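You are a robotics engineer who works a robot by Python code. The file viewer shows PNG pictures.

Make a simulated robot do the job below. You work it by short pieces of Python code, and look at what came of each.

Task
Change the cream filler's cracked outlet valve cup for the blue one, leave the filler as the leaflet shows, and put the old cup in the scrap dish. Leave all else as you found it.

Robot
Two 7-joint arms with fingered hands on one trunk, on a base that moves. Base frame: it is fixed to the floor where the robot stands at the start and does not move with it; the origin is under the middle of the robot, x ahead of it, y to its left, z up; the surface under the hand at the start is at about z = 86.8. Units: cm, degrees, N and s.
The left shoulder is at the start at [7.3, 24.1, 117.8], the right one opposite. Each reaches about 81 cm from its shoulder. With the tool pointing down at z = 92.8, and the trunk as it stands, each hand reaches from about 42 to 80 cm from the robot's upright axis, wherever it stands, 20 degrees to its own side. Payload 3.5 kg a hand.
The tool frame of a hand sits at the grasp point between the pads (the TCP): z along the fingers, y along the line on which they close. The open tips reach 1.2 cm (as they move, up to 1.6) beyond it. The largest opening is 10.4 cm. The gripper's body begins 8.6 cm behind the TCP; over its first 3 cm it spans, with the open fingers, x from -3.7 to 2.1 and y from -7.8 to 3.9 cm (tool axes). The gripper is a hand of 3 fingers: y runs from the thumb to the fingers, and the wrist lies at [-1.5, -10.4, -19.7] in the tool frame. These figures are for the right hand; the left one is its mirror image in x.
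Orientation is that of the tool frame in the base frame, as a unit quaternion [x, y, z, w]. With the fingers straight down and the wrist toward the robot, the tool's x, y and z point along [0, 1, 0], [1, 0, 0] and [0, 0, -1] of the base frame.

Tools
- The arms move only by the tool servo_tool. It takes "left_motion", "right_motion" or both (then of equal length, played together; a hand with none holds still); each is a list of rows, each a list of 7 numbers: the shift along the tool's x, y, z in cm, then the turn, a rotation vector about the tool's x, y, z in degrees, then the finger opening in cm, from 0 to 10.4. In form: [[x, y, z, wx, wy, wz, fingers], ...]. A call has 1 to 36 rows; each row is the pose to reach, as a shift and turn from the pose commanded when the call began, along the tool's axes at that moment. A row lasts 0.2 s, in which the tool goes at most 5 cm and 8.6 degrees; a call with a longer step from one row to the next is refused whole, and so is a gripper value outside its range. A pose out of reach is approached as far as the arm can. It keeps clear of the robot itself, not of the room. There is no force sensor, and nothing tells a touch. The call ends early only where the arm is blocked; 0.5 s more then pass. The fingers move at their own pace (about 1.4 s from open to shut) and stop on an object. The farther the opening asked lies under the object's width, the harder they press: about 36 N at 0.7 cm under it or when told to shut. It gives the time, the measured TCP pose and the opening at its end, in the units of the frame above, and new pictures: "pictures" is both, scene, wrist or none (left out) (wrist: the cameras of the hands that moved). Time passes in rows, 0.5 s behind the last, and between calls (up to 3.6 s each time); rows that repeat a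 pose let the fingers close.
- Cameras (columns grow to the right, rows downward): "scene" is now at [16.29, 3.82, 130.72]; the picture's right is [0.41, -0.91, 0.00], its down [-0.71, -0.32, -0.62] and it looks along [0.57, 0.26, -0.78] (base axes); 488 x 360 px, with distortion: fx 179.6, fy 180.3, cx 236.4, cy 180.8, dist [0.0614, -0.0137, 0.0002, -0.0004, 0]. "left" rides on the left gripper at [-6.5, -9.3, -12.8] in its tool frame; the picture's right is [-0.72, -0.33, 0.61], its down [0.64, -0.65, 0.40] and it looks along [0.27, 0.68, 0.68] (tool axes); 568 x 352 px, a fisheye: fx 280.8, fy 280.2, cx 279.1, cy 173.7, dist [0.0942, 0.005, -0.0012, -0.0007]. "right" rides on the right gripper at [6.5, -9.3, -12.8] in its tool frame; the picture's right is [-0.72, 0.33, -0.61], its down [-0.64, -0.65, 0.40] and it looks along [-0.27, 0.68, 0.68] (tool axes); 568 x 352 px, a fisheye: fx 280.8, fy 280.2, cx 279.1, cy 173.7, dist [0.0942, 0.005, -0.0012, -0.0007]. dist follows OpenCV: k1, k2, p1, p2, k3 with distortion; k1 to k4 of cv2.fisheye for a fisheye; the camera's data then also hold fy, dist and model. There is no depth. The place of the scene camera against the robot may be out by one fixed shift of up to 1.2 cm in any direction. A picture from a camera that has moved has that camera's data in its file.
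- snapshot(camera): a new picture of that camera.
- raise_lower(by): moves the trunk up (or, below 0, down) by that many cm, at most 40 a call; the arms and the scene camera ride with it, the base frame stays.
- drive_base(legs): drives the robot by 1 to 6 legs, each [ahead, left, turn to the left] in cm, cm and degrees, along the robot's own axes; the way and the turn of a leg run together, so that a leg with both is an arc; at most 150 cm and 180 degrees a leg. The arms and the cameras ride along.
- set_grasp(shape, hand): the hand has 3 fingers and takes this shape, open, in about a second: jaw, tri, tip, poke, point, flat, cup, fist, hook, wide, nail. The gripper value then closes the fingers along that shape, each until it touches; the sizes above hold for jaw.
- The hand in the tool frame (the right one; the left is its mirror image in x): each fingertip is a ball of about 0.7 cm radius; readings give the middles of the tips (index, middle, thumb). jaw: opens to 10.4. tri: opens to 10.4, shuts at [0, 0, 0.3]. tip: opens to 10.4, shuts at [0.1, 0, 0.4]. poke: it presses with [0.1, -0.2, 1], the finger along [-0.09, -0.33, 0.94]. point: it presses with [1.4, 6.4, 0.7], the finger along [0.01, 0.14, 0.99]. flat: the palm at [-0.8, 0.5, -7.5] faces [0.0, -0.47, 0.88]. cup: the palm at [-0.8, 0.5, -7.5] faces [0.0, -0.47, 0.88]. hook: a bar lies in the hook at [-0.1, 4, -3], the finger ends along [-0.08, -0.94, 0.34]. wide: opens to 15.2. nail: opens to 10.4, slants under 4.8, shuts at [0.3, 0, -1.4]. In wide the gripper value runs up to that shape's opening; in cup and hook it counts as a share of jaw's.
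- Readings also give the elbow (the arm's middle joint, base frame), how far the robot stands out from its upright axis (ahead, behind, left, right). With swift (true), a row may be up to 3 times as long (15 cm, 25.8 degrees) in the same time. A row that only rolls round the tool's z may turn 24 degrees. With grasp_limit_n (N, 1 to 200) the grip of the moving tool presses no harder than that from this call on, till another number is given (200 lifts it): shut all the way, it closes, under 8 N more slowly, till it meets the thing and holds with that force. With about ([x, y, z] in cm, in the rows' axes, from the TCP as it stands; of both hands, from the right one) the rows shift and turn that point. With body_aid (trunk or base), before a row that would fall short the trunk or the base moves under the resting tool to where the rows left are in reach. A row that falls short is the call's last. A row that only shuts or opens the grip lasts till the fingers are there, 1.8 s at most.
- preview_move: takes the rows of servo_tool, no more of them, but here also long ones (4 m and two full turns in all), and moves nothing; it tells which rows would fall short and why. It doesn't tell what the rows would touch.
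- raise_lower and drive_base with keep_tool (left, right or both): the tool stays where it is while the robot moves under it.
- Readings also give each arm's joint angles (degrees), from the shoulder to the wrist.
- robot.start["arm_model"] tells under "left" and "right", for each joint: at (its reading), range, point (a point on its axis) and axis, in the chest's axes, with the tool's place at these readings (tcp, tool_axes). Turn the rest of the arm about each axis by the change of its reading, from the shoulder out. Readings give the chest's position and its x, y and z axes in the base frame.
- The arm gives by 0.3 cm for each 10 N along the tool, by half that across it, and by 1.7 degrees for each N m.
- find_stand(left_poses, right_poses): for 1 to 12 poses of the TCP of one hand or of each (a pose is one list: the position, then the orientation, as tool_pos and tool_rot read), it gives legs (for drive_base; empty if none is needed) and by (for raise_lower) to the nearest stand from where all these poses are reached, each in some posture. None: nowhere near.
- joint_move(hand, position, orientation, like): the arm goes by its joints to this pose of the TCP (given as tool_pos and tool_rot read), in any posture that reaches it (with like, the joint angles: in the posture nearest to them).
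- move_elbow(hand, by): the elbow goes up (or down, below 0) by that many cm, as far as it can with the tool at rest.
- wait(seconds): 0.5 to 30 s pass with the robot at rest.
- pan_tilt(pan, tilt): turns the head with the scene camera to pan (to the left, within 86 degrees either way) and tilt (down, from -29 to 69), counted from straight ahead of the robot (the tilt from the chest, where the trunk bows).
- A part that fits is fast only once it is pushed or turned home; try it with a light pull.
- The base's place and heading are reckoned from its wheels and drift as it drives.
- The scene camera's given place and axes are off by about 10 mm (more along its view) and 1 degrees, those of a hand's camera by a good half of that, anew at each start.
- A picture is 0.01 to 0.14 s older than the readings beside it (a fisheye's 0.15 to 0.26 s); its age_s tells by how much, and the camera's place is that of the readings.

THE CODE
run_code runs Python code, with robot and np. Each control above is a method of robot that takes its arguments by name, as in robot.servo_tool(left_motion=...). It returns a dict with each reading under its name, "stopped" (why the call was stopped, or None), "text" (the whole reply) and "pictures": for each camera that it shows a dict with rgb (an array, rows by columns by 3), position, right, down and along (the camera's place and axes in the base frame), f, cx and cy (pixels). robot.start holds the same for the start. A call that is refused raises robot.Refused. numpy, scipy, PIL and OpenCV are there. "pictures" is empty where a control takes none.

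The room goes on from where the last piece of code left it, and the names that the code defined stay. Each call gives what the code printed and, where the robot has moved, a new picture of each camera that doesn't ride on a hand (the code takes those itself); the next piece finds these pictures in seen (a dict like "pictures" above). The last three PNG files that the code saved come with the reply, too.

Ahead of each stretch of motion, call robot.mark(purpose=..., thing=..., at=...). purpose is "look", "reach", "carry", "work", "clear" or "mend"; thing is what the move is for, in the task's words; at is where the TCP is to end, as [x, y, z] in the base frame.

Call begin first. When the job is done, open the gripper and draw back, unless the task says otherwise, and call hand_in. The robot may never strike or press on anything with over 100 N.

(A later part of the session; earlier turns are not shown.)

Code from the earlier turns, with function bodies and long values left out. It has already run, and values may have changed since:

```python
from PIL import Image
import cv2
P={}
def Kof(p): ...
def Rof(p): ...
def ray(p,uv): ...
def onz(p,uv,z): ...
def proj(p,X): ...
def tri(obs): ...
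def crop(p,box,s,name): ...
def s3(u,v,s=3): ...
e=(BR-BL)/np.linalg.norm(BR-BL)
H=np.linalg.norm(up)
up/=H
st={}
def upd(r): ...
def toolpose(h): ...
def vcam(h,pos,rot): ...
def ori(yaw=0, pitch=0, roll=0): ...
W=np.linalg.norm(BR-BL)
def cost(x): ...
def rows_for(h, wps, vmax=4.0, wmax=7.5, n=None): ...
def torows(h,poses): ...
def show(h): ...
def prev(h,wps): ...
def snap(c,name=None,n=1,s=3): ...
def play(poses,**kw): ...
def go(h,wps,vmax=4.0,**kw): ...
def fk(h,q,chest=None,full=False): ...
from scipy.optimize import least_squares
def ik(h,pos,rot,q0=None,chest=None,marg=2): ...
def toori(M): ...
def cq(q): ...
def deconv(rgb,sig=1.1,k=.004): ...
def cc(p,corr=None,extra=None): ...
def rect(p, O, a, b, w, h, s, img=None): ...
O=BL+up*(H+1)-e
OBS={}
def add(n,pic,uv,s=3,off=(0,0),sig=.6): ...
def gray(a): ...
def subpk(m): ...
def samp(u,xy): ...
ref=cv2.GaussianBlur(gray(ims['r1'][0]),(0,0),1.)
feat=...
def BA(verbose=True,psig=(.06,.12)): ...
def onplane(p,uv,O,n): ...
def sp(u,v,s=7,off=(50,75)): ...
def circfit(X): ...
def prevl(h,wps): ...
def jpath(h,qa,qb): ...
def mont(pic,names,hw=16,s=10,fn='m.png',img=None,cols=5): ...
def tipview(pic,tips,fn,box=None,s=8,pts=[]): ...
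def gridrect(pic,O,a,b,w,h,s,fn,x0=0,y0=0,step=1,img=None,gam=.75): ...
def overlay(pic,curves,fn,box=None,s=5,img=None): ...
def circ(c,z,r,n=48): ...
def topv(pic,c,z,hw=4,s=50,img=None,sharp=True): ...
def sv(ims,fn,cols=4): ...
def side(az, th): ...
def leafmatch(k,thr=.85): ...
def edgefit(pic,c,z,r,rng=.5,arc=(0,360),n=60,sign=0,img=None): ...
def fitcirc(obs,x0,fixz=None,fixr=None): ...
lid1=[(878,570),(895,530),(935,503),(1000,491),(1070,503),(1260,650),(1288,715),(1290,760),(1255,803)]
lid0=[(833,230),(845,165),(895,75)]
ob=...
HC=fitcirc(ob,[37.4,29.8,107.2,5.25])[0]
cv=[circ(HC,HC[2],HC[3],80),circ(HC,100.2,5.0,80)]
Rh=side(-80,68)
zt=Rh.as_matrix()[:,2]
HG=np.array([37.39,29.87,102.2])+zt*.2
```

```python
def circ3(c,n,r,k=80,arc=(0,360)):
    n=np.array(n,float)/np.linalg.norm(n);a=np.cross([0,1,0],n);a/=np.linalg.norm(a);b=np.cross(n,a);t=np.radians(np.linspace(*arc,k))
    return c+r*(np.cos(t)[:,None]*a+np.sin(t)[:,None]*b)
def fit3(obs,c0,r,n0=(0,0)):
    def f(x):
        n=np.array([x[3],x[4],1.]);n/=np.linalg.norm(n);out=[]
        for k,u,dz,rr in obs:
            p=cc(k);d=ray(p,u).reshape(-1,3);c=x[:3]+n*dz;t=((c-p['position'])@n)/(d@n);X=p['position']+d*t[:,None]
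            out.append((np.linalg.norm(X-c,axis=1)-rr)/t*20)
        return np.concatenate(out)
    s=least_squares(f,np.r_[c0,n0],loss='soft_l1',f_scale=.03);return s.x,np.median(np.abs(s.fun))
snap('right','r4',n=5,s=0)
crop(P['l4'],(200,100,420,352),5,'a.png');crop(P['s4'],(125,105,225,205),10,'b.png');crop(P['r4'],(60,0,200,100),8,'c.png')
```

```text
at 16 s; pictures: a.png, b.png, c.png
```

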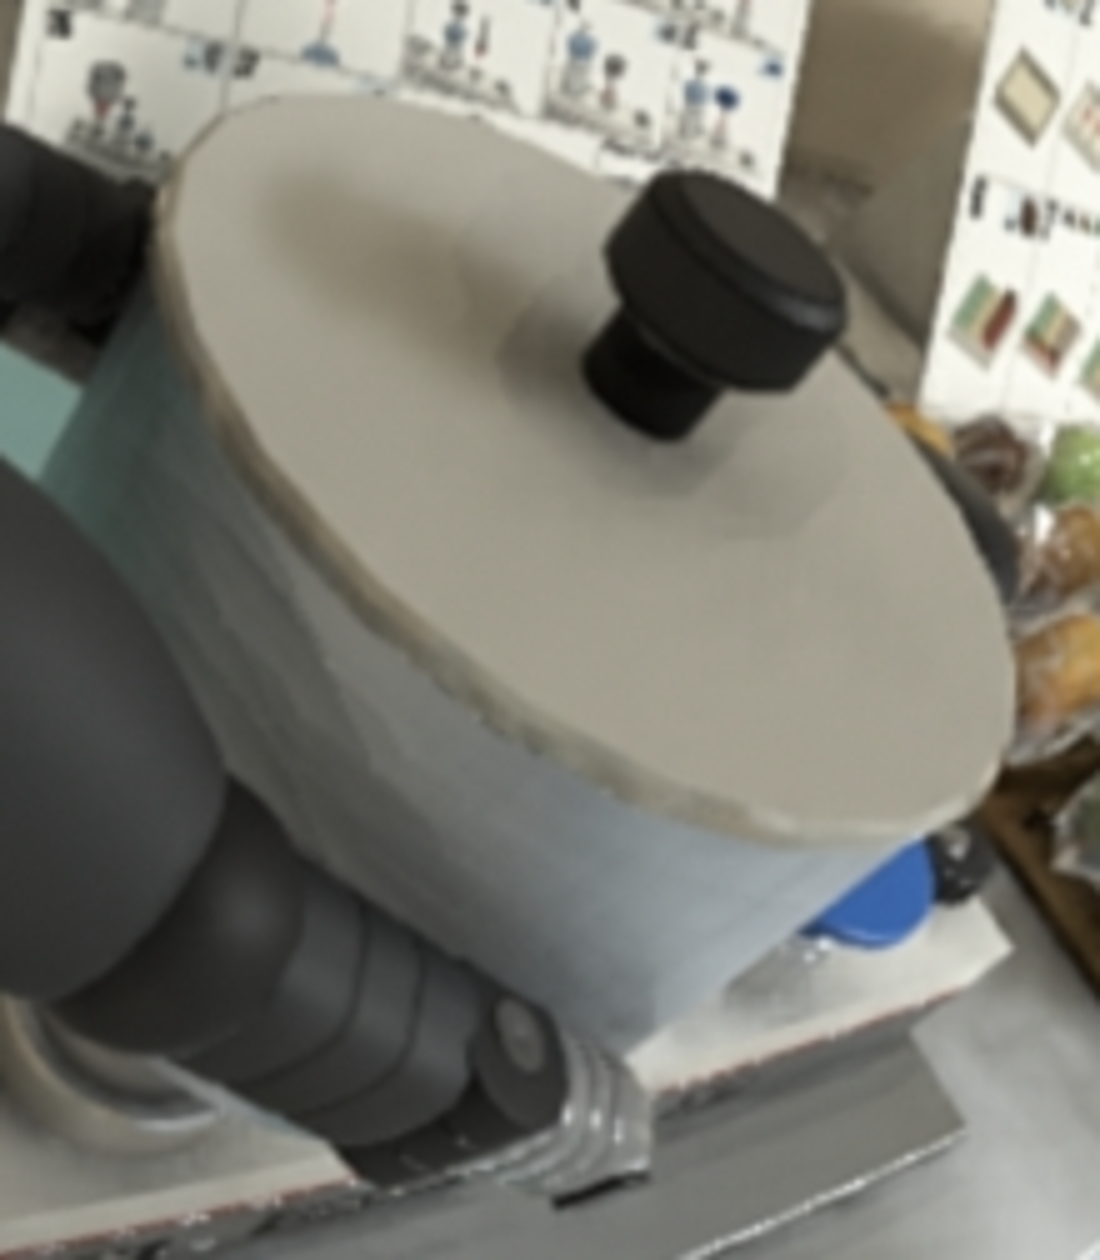

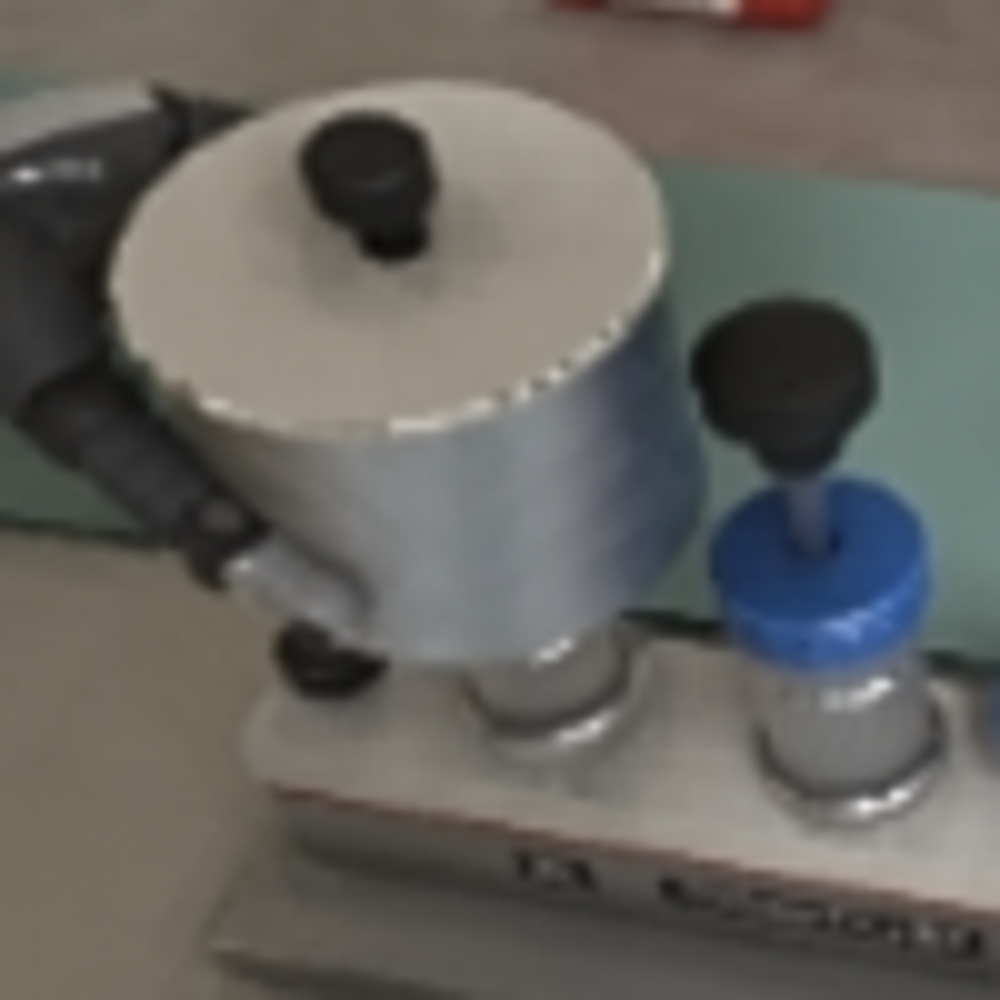

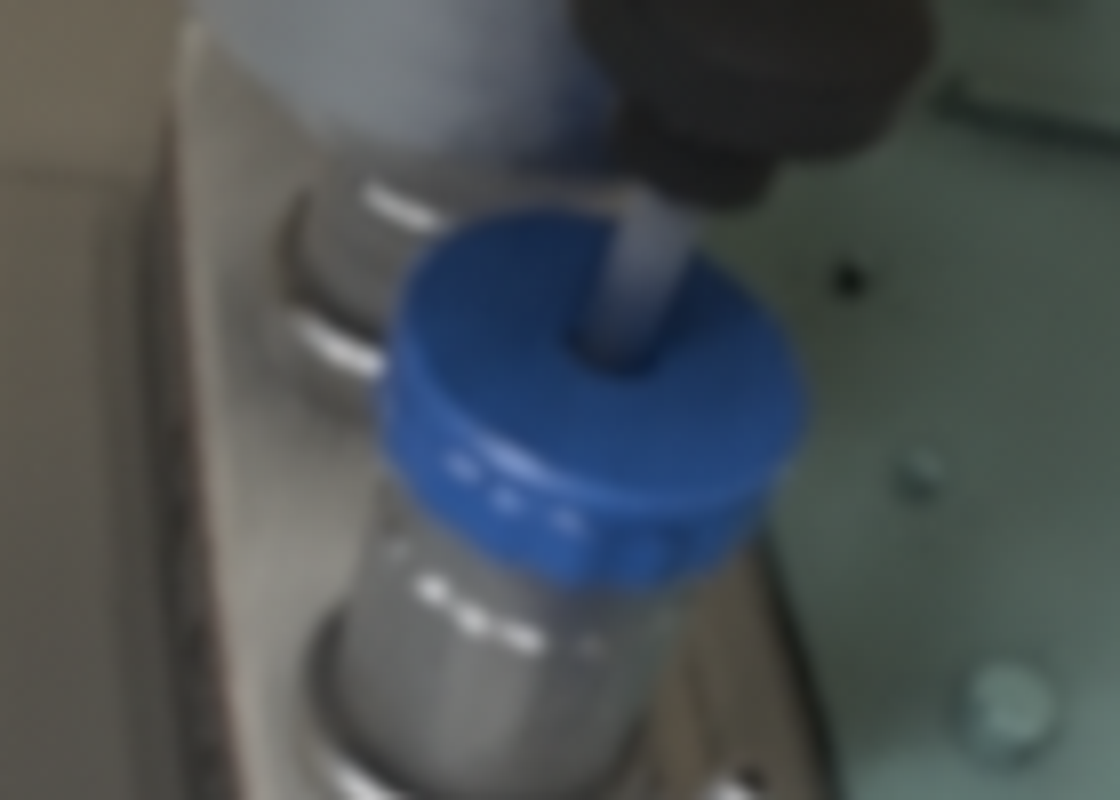

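```python
def pts_(l,s,off): return np.array([np.array(s3(u,v,s))+off for u,v in l])
a=pts_([(200,135),(280,97),(380,95),(480,120),(570,160),(900,430),(980,550),(1012,660),(1005,750),(175,250),(215,390),(290,500),(400,620),(520,710),(650,780),(780,820)],5,(200,100))
b=pts_([(110,290),(140,200),(250,115),(430,78),(580,125),(655,200),(665,260),(620,330),(520,395),(400,425),(215,405)],10,(125,105))
c=pts_([(390,662),(470,665),(560,640),(650,585),(705,490)],10,(125,105))
x,m=fit3([('l4',a,0,5.25),('s4',b,0,5.25),('s4',c,-7,5.0)],[37.2,29.6,107.5],5.25);print(x,m,np.degrees(x[3:]))
n=np.array([x[3],x[4],1]);n/=np.linalg.norm(n)
cv=[circ3(x[:3],n,5.25),circ3(x[:3]-7*n,n,5.),circ3(x[:3]+2.1*n,n,1.05,30),circ3(x[:3]-14.6*n,n,1.7,30)]
Image.fromarray(np.hstack([overlay('l4',cv,None,(180,100,420,350),4),overlay('s4',cv,None,(125,105,225,205),10)])).save('a.png')
```

```text
[ 37.    29.37 107.45  -0.04  -0.06] 0.04126432550250524 [-2.27 -3.56]
at 16 s; pictures: a.png
```

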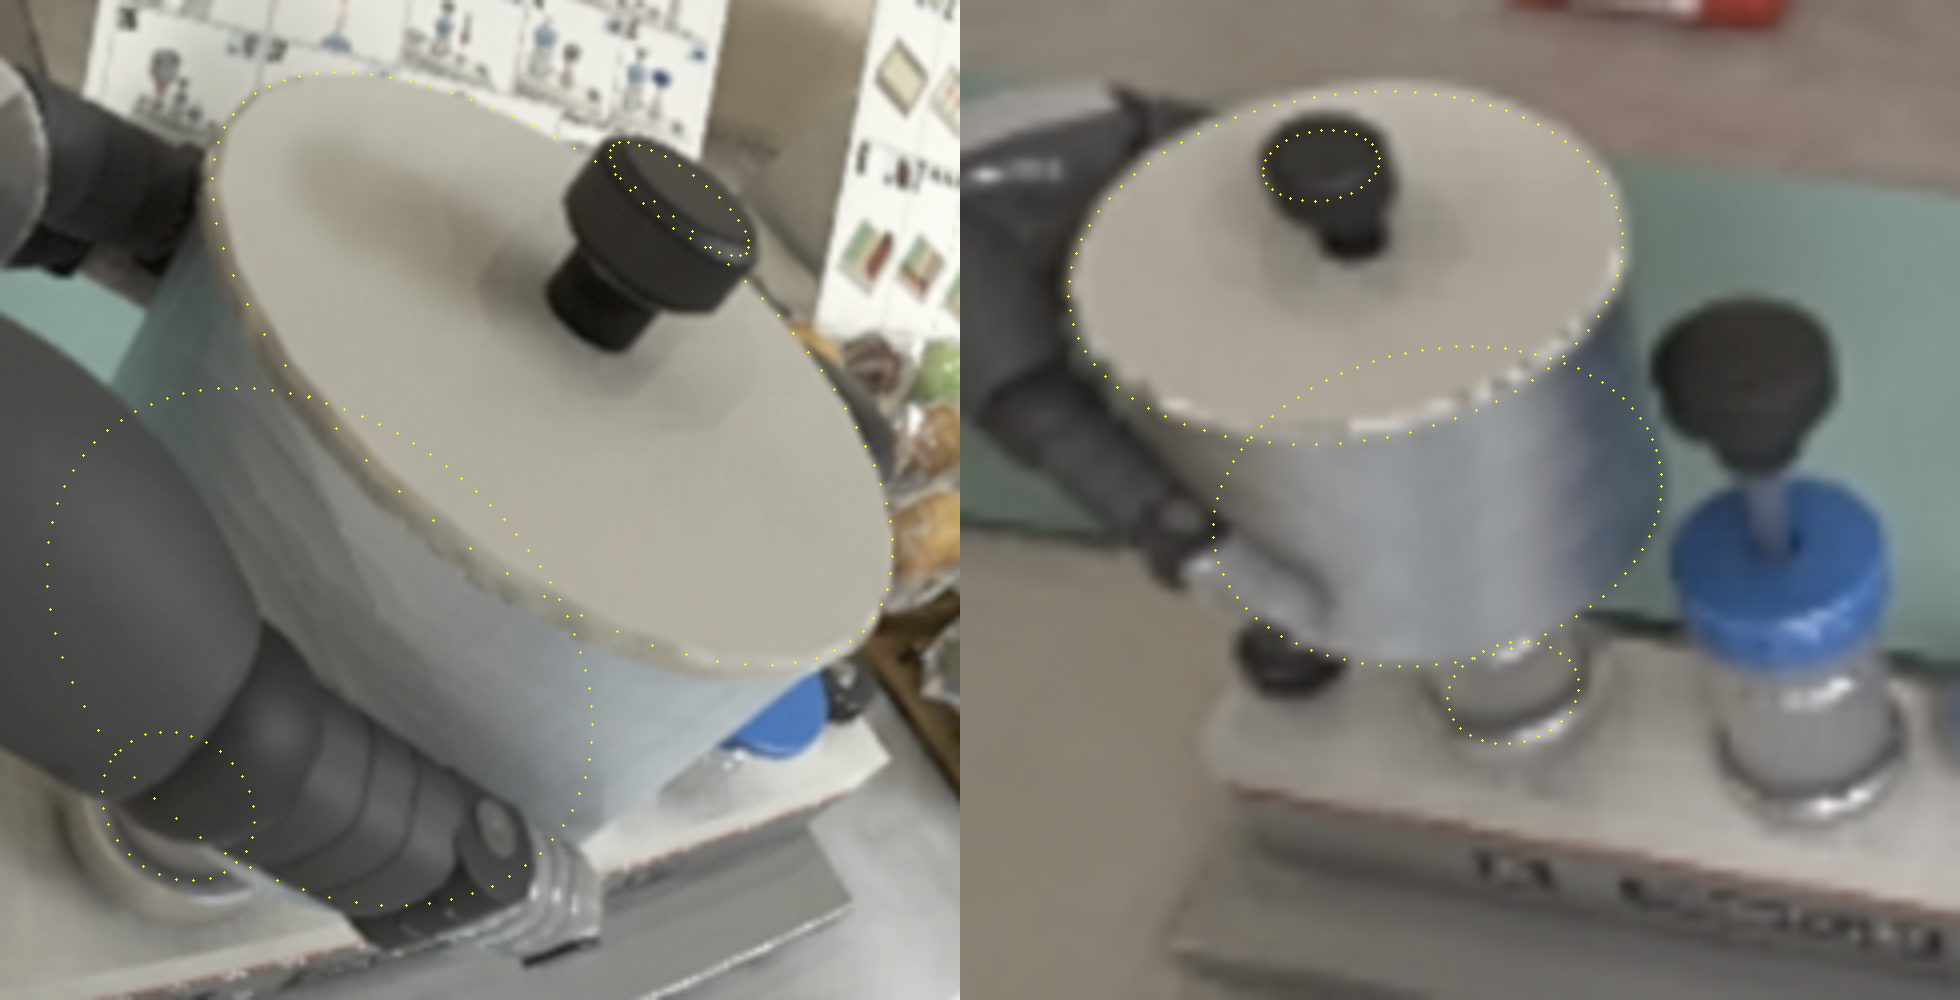

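```python
robot.mark(purpose='carry',thing='hopper, to its ring on the mat',at=[69.7,13.7,97.3])
go('left',[(HG+[0,0.1,1.7],None,None,.35)]);print(st['left_fingertips'])
snap('left','l5',n=3,s=0);snap('scene','s5',n=6,s=0);crop(P['s5'],(125,105,225,205),10,'a.png');snap('right','r5',n=5,s=0);crop(P['r5'],(60,0,200,100),8,'c.png')
Image.fromarray(np.vstack([P['l4']['rgb'],P['l5']['rgb']])).resize((1136,1408),Image.BICUBIC).save('b.png')
```

```text
left pos [ 37.42  29.8  103.73] err [-0.    0.01 -0.1 ] rerr [-0.13  0.02  0.06] open 9.98 J [-2.8, 25.5, 45.9, 131.6, 92.7, -81.5, 39.6]
[[-0.61, 5.27, 0.4], [1.12, 5.17, 0.32], [0.17, -5.79, 0.21]]
at 17 s; pictures: scene, a.png, c.png, b.png
```

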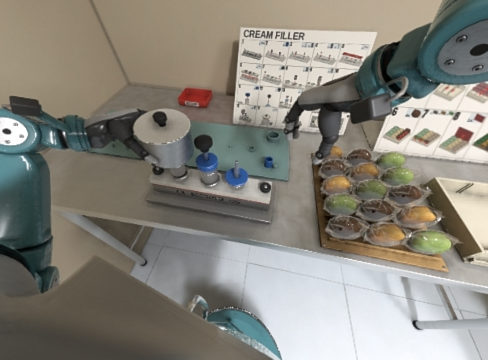

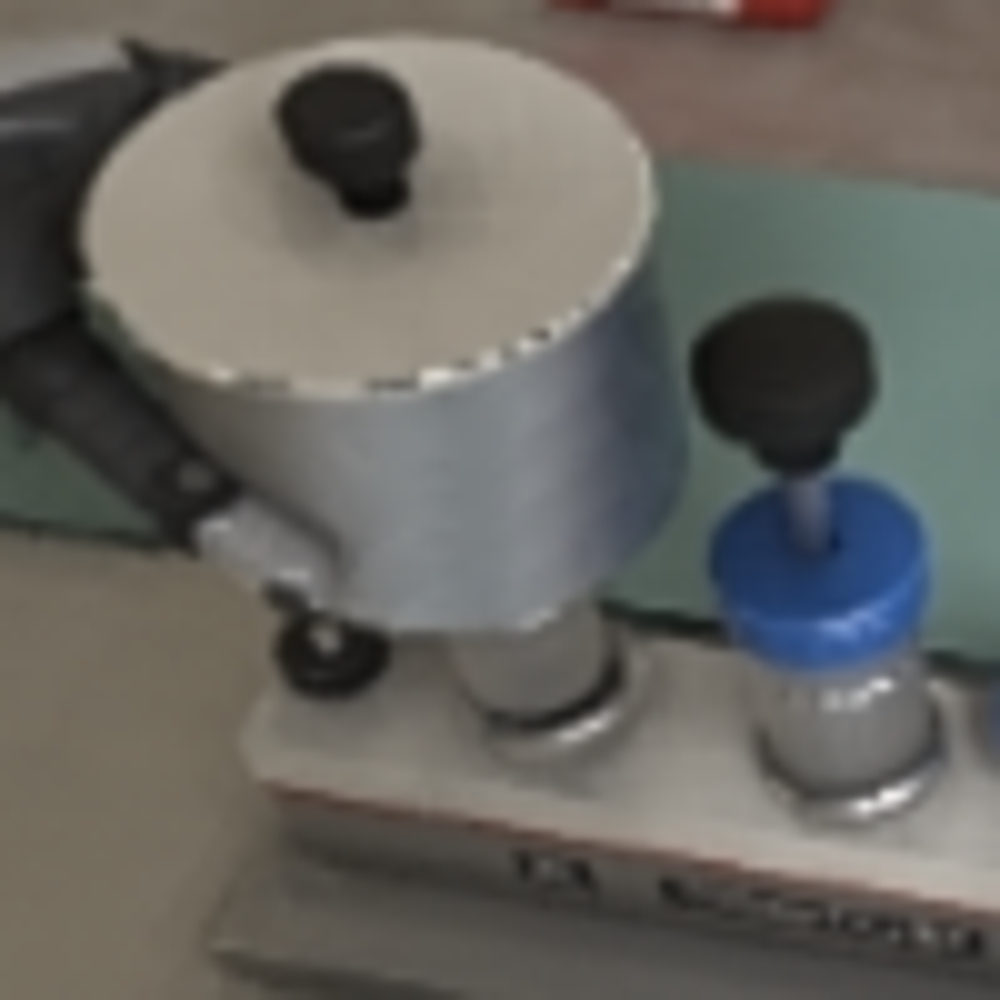

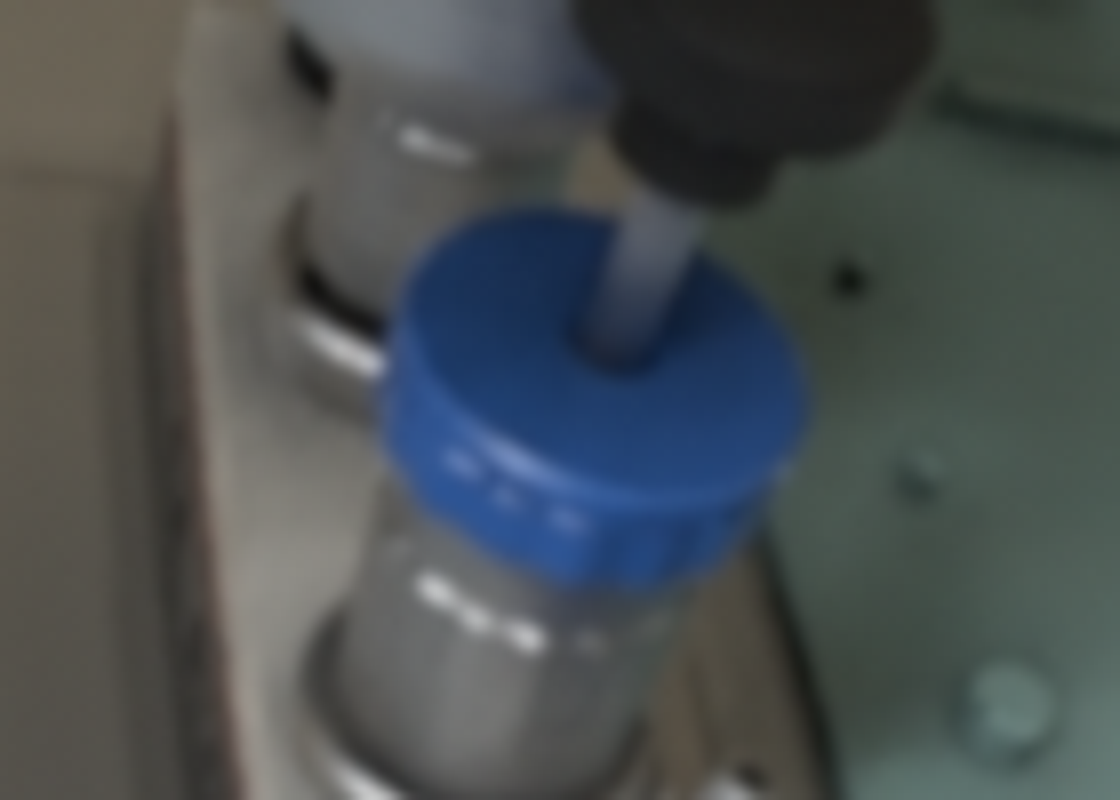

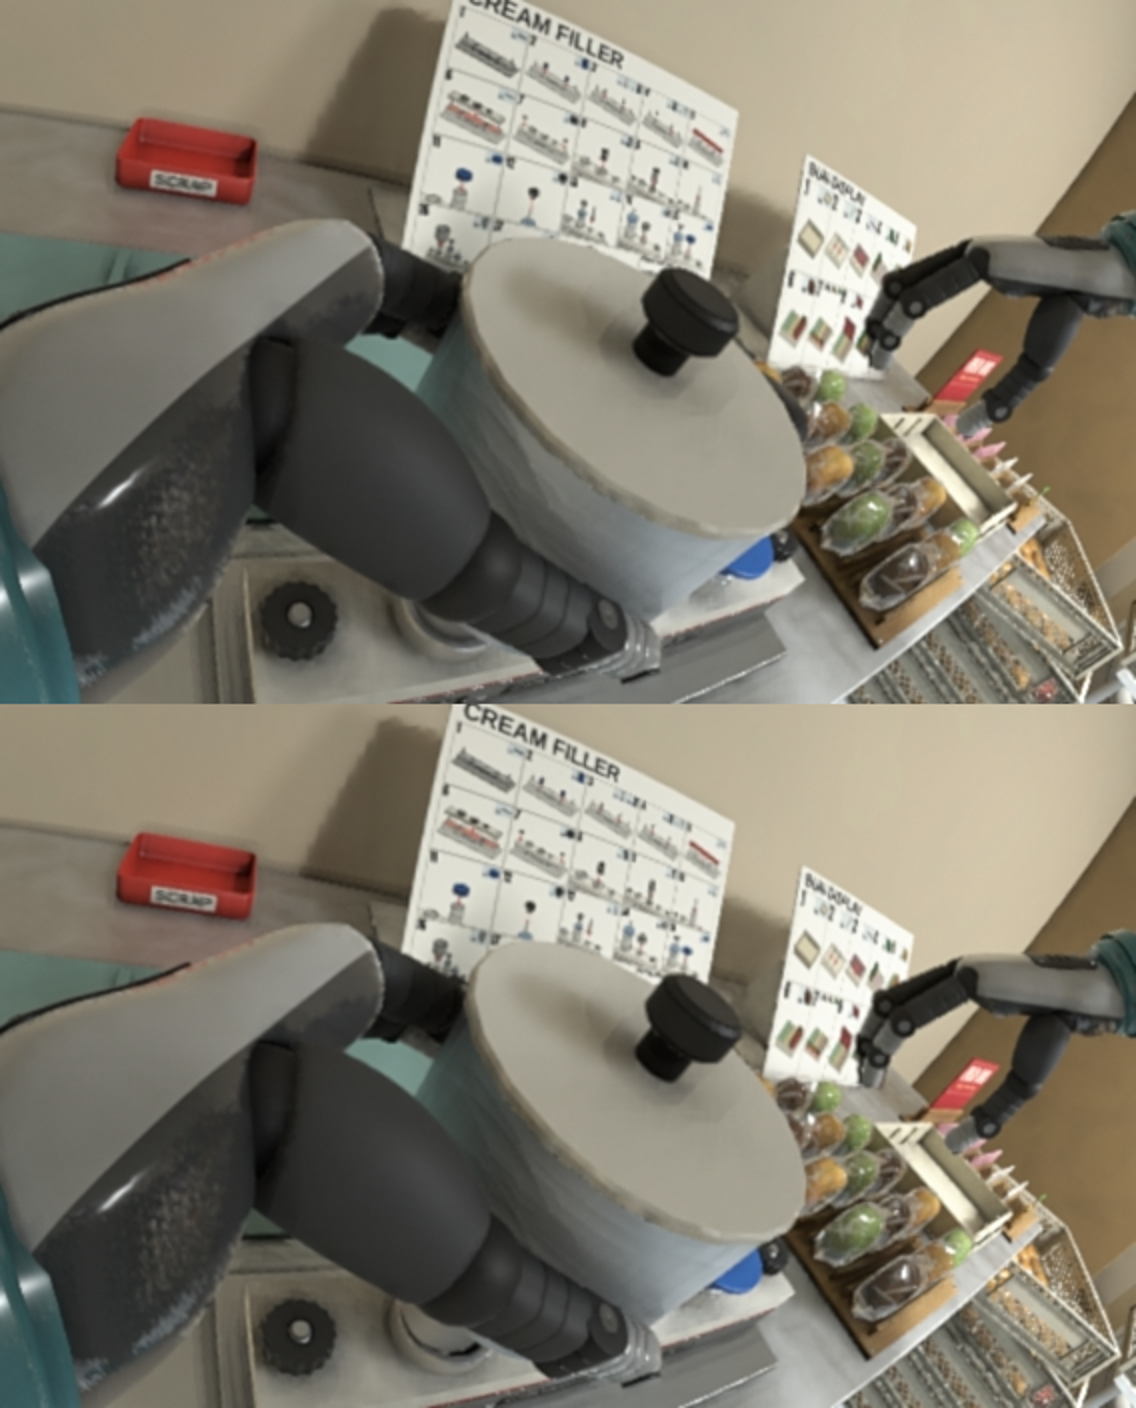

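```python
go('left',[(HG+[0,0.3,4.5],None,None,.8),([44,33,108],None,None,3)]);print(st['left_elbow'])
r=upd(robot.move_elbow(hand='left',by=14));print(st['left_elbow'],r['stopped']);show('left')
snap('left','l6',n=5);snap('right','r6',n=8);snap('scene','s6',n=6,s=0)
```

```text
left pos [ 44.15  32.93 108.24] err [ 0.15 -0.07  0.24] rerr [-0.19 -0.01 -0.12] open 10.02 J [11.3, 38.5, 36.7, 118.0, 92.7, -79.0, 43.5]
[10.61, 44.4, 94.91]
[3.31, 52.67, 108.64] None
left pos [ 44.07  33.04 108.21] err [0.07 0.04 0.21] rerr [-0.13  0.02  0.06] open 10.06 J [-27.4, 67.4, 43.2, 117.9, 120.4, -41.7, 30.9]
at 21 s; pictures: scene, l6.png, r6.png
```

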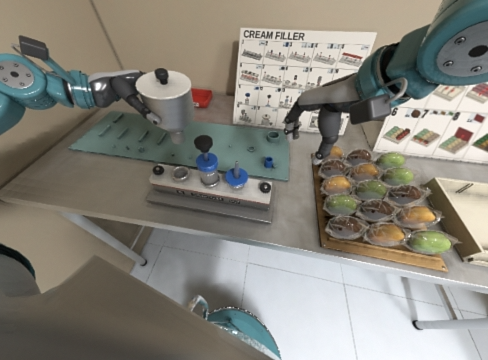

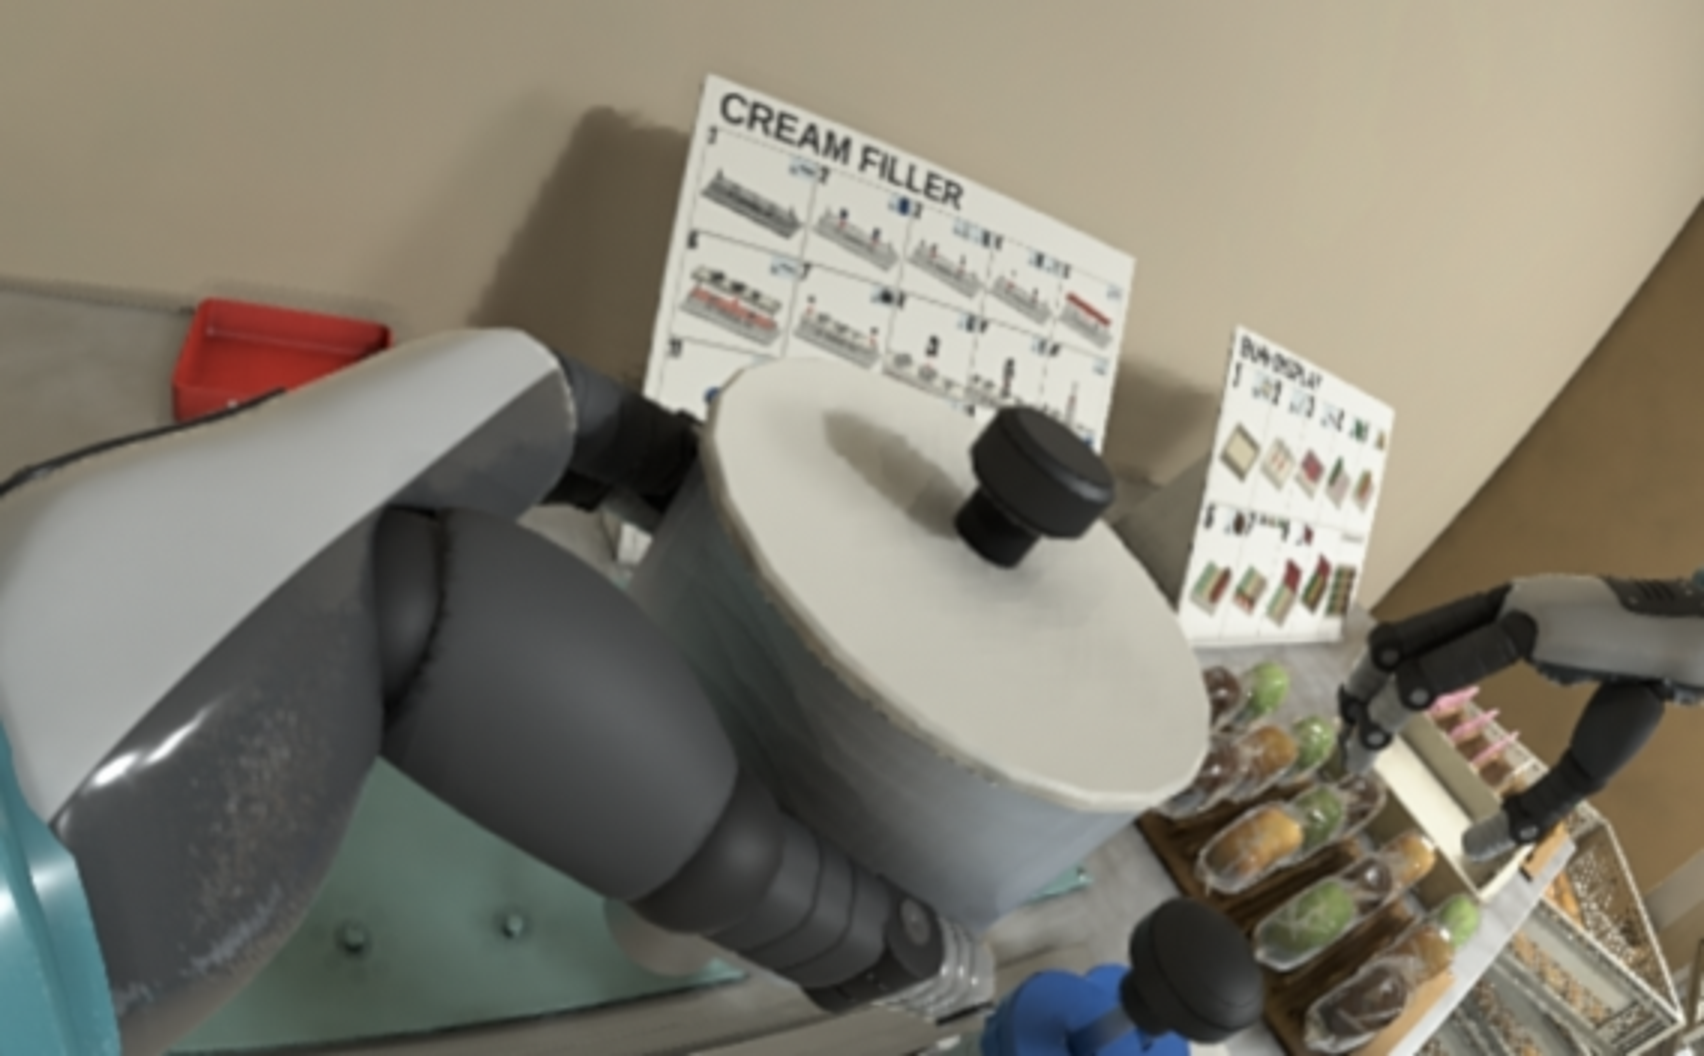

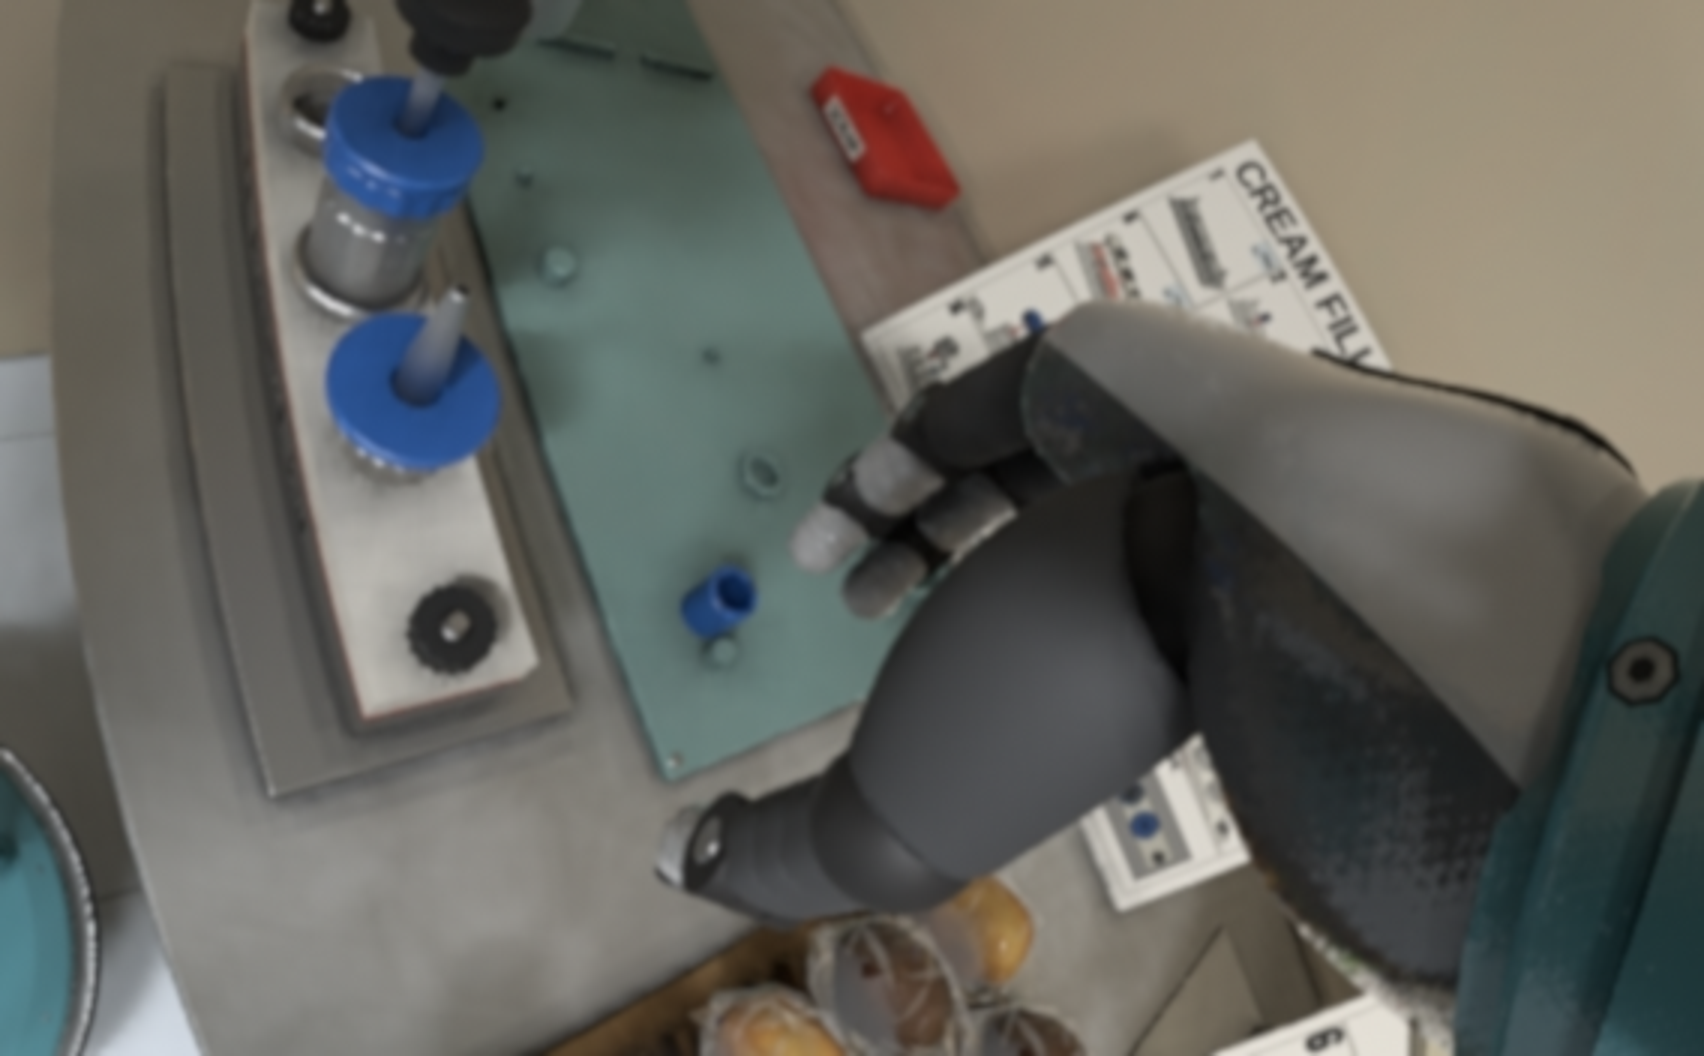

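```python
crop(P['l6'],(190,100,420,352),5,'a.png');crop(P['s6'],(60,55,230,195),9,'b.png');crop(deconv(P['r6']['rgb'],1,.008),(70,0,250,70),9,'c.png')
```

```text
at 21 s; pictures: a.png, b.png, c.png
```

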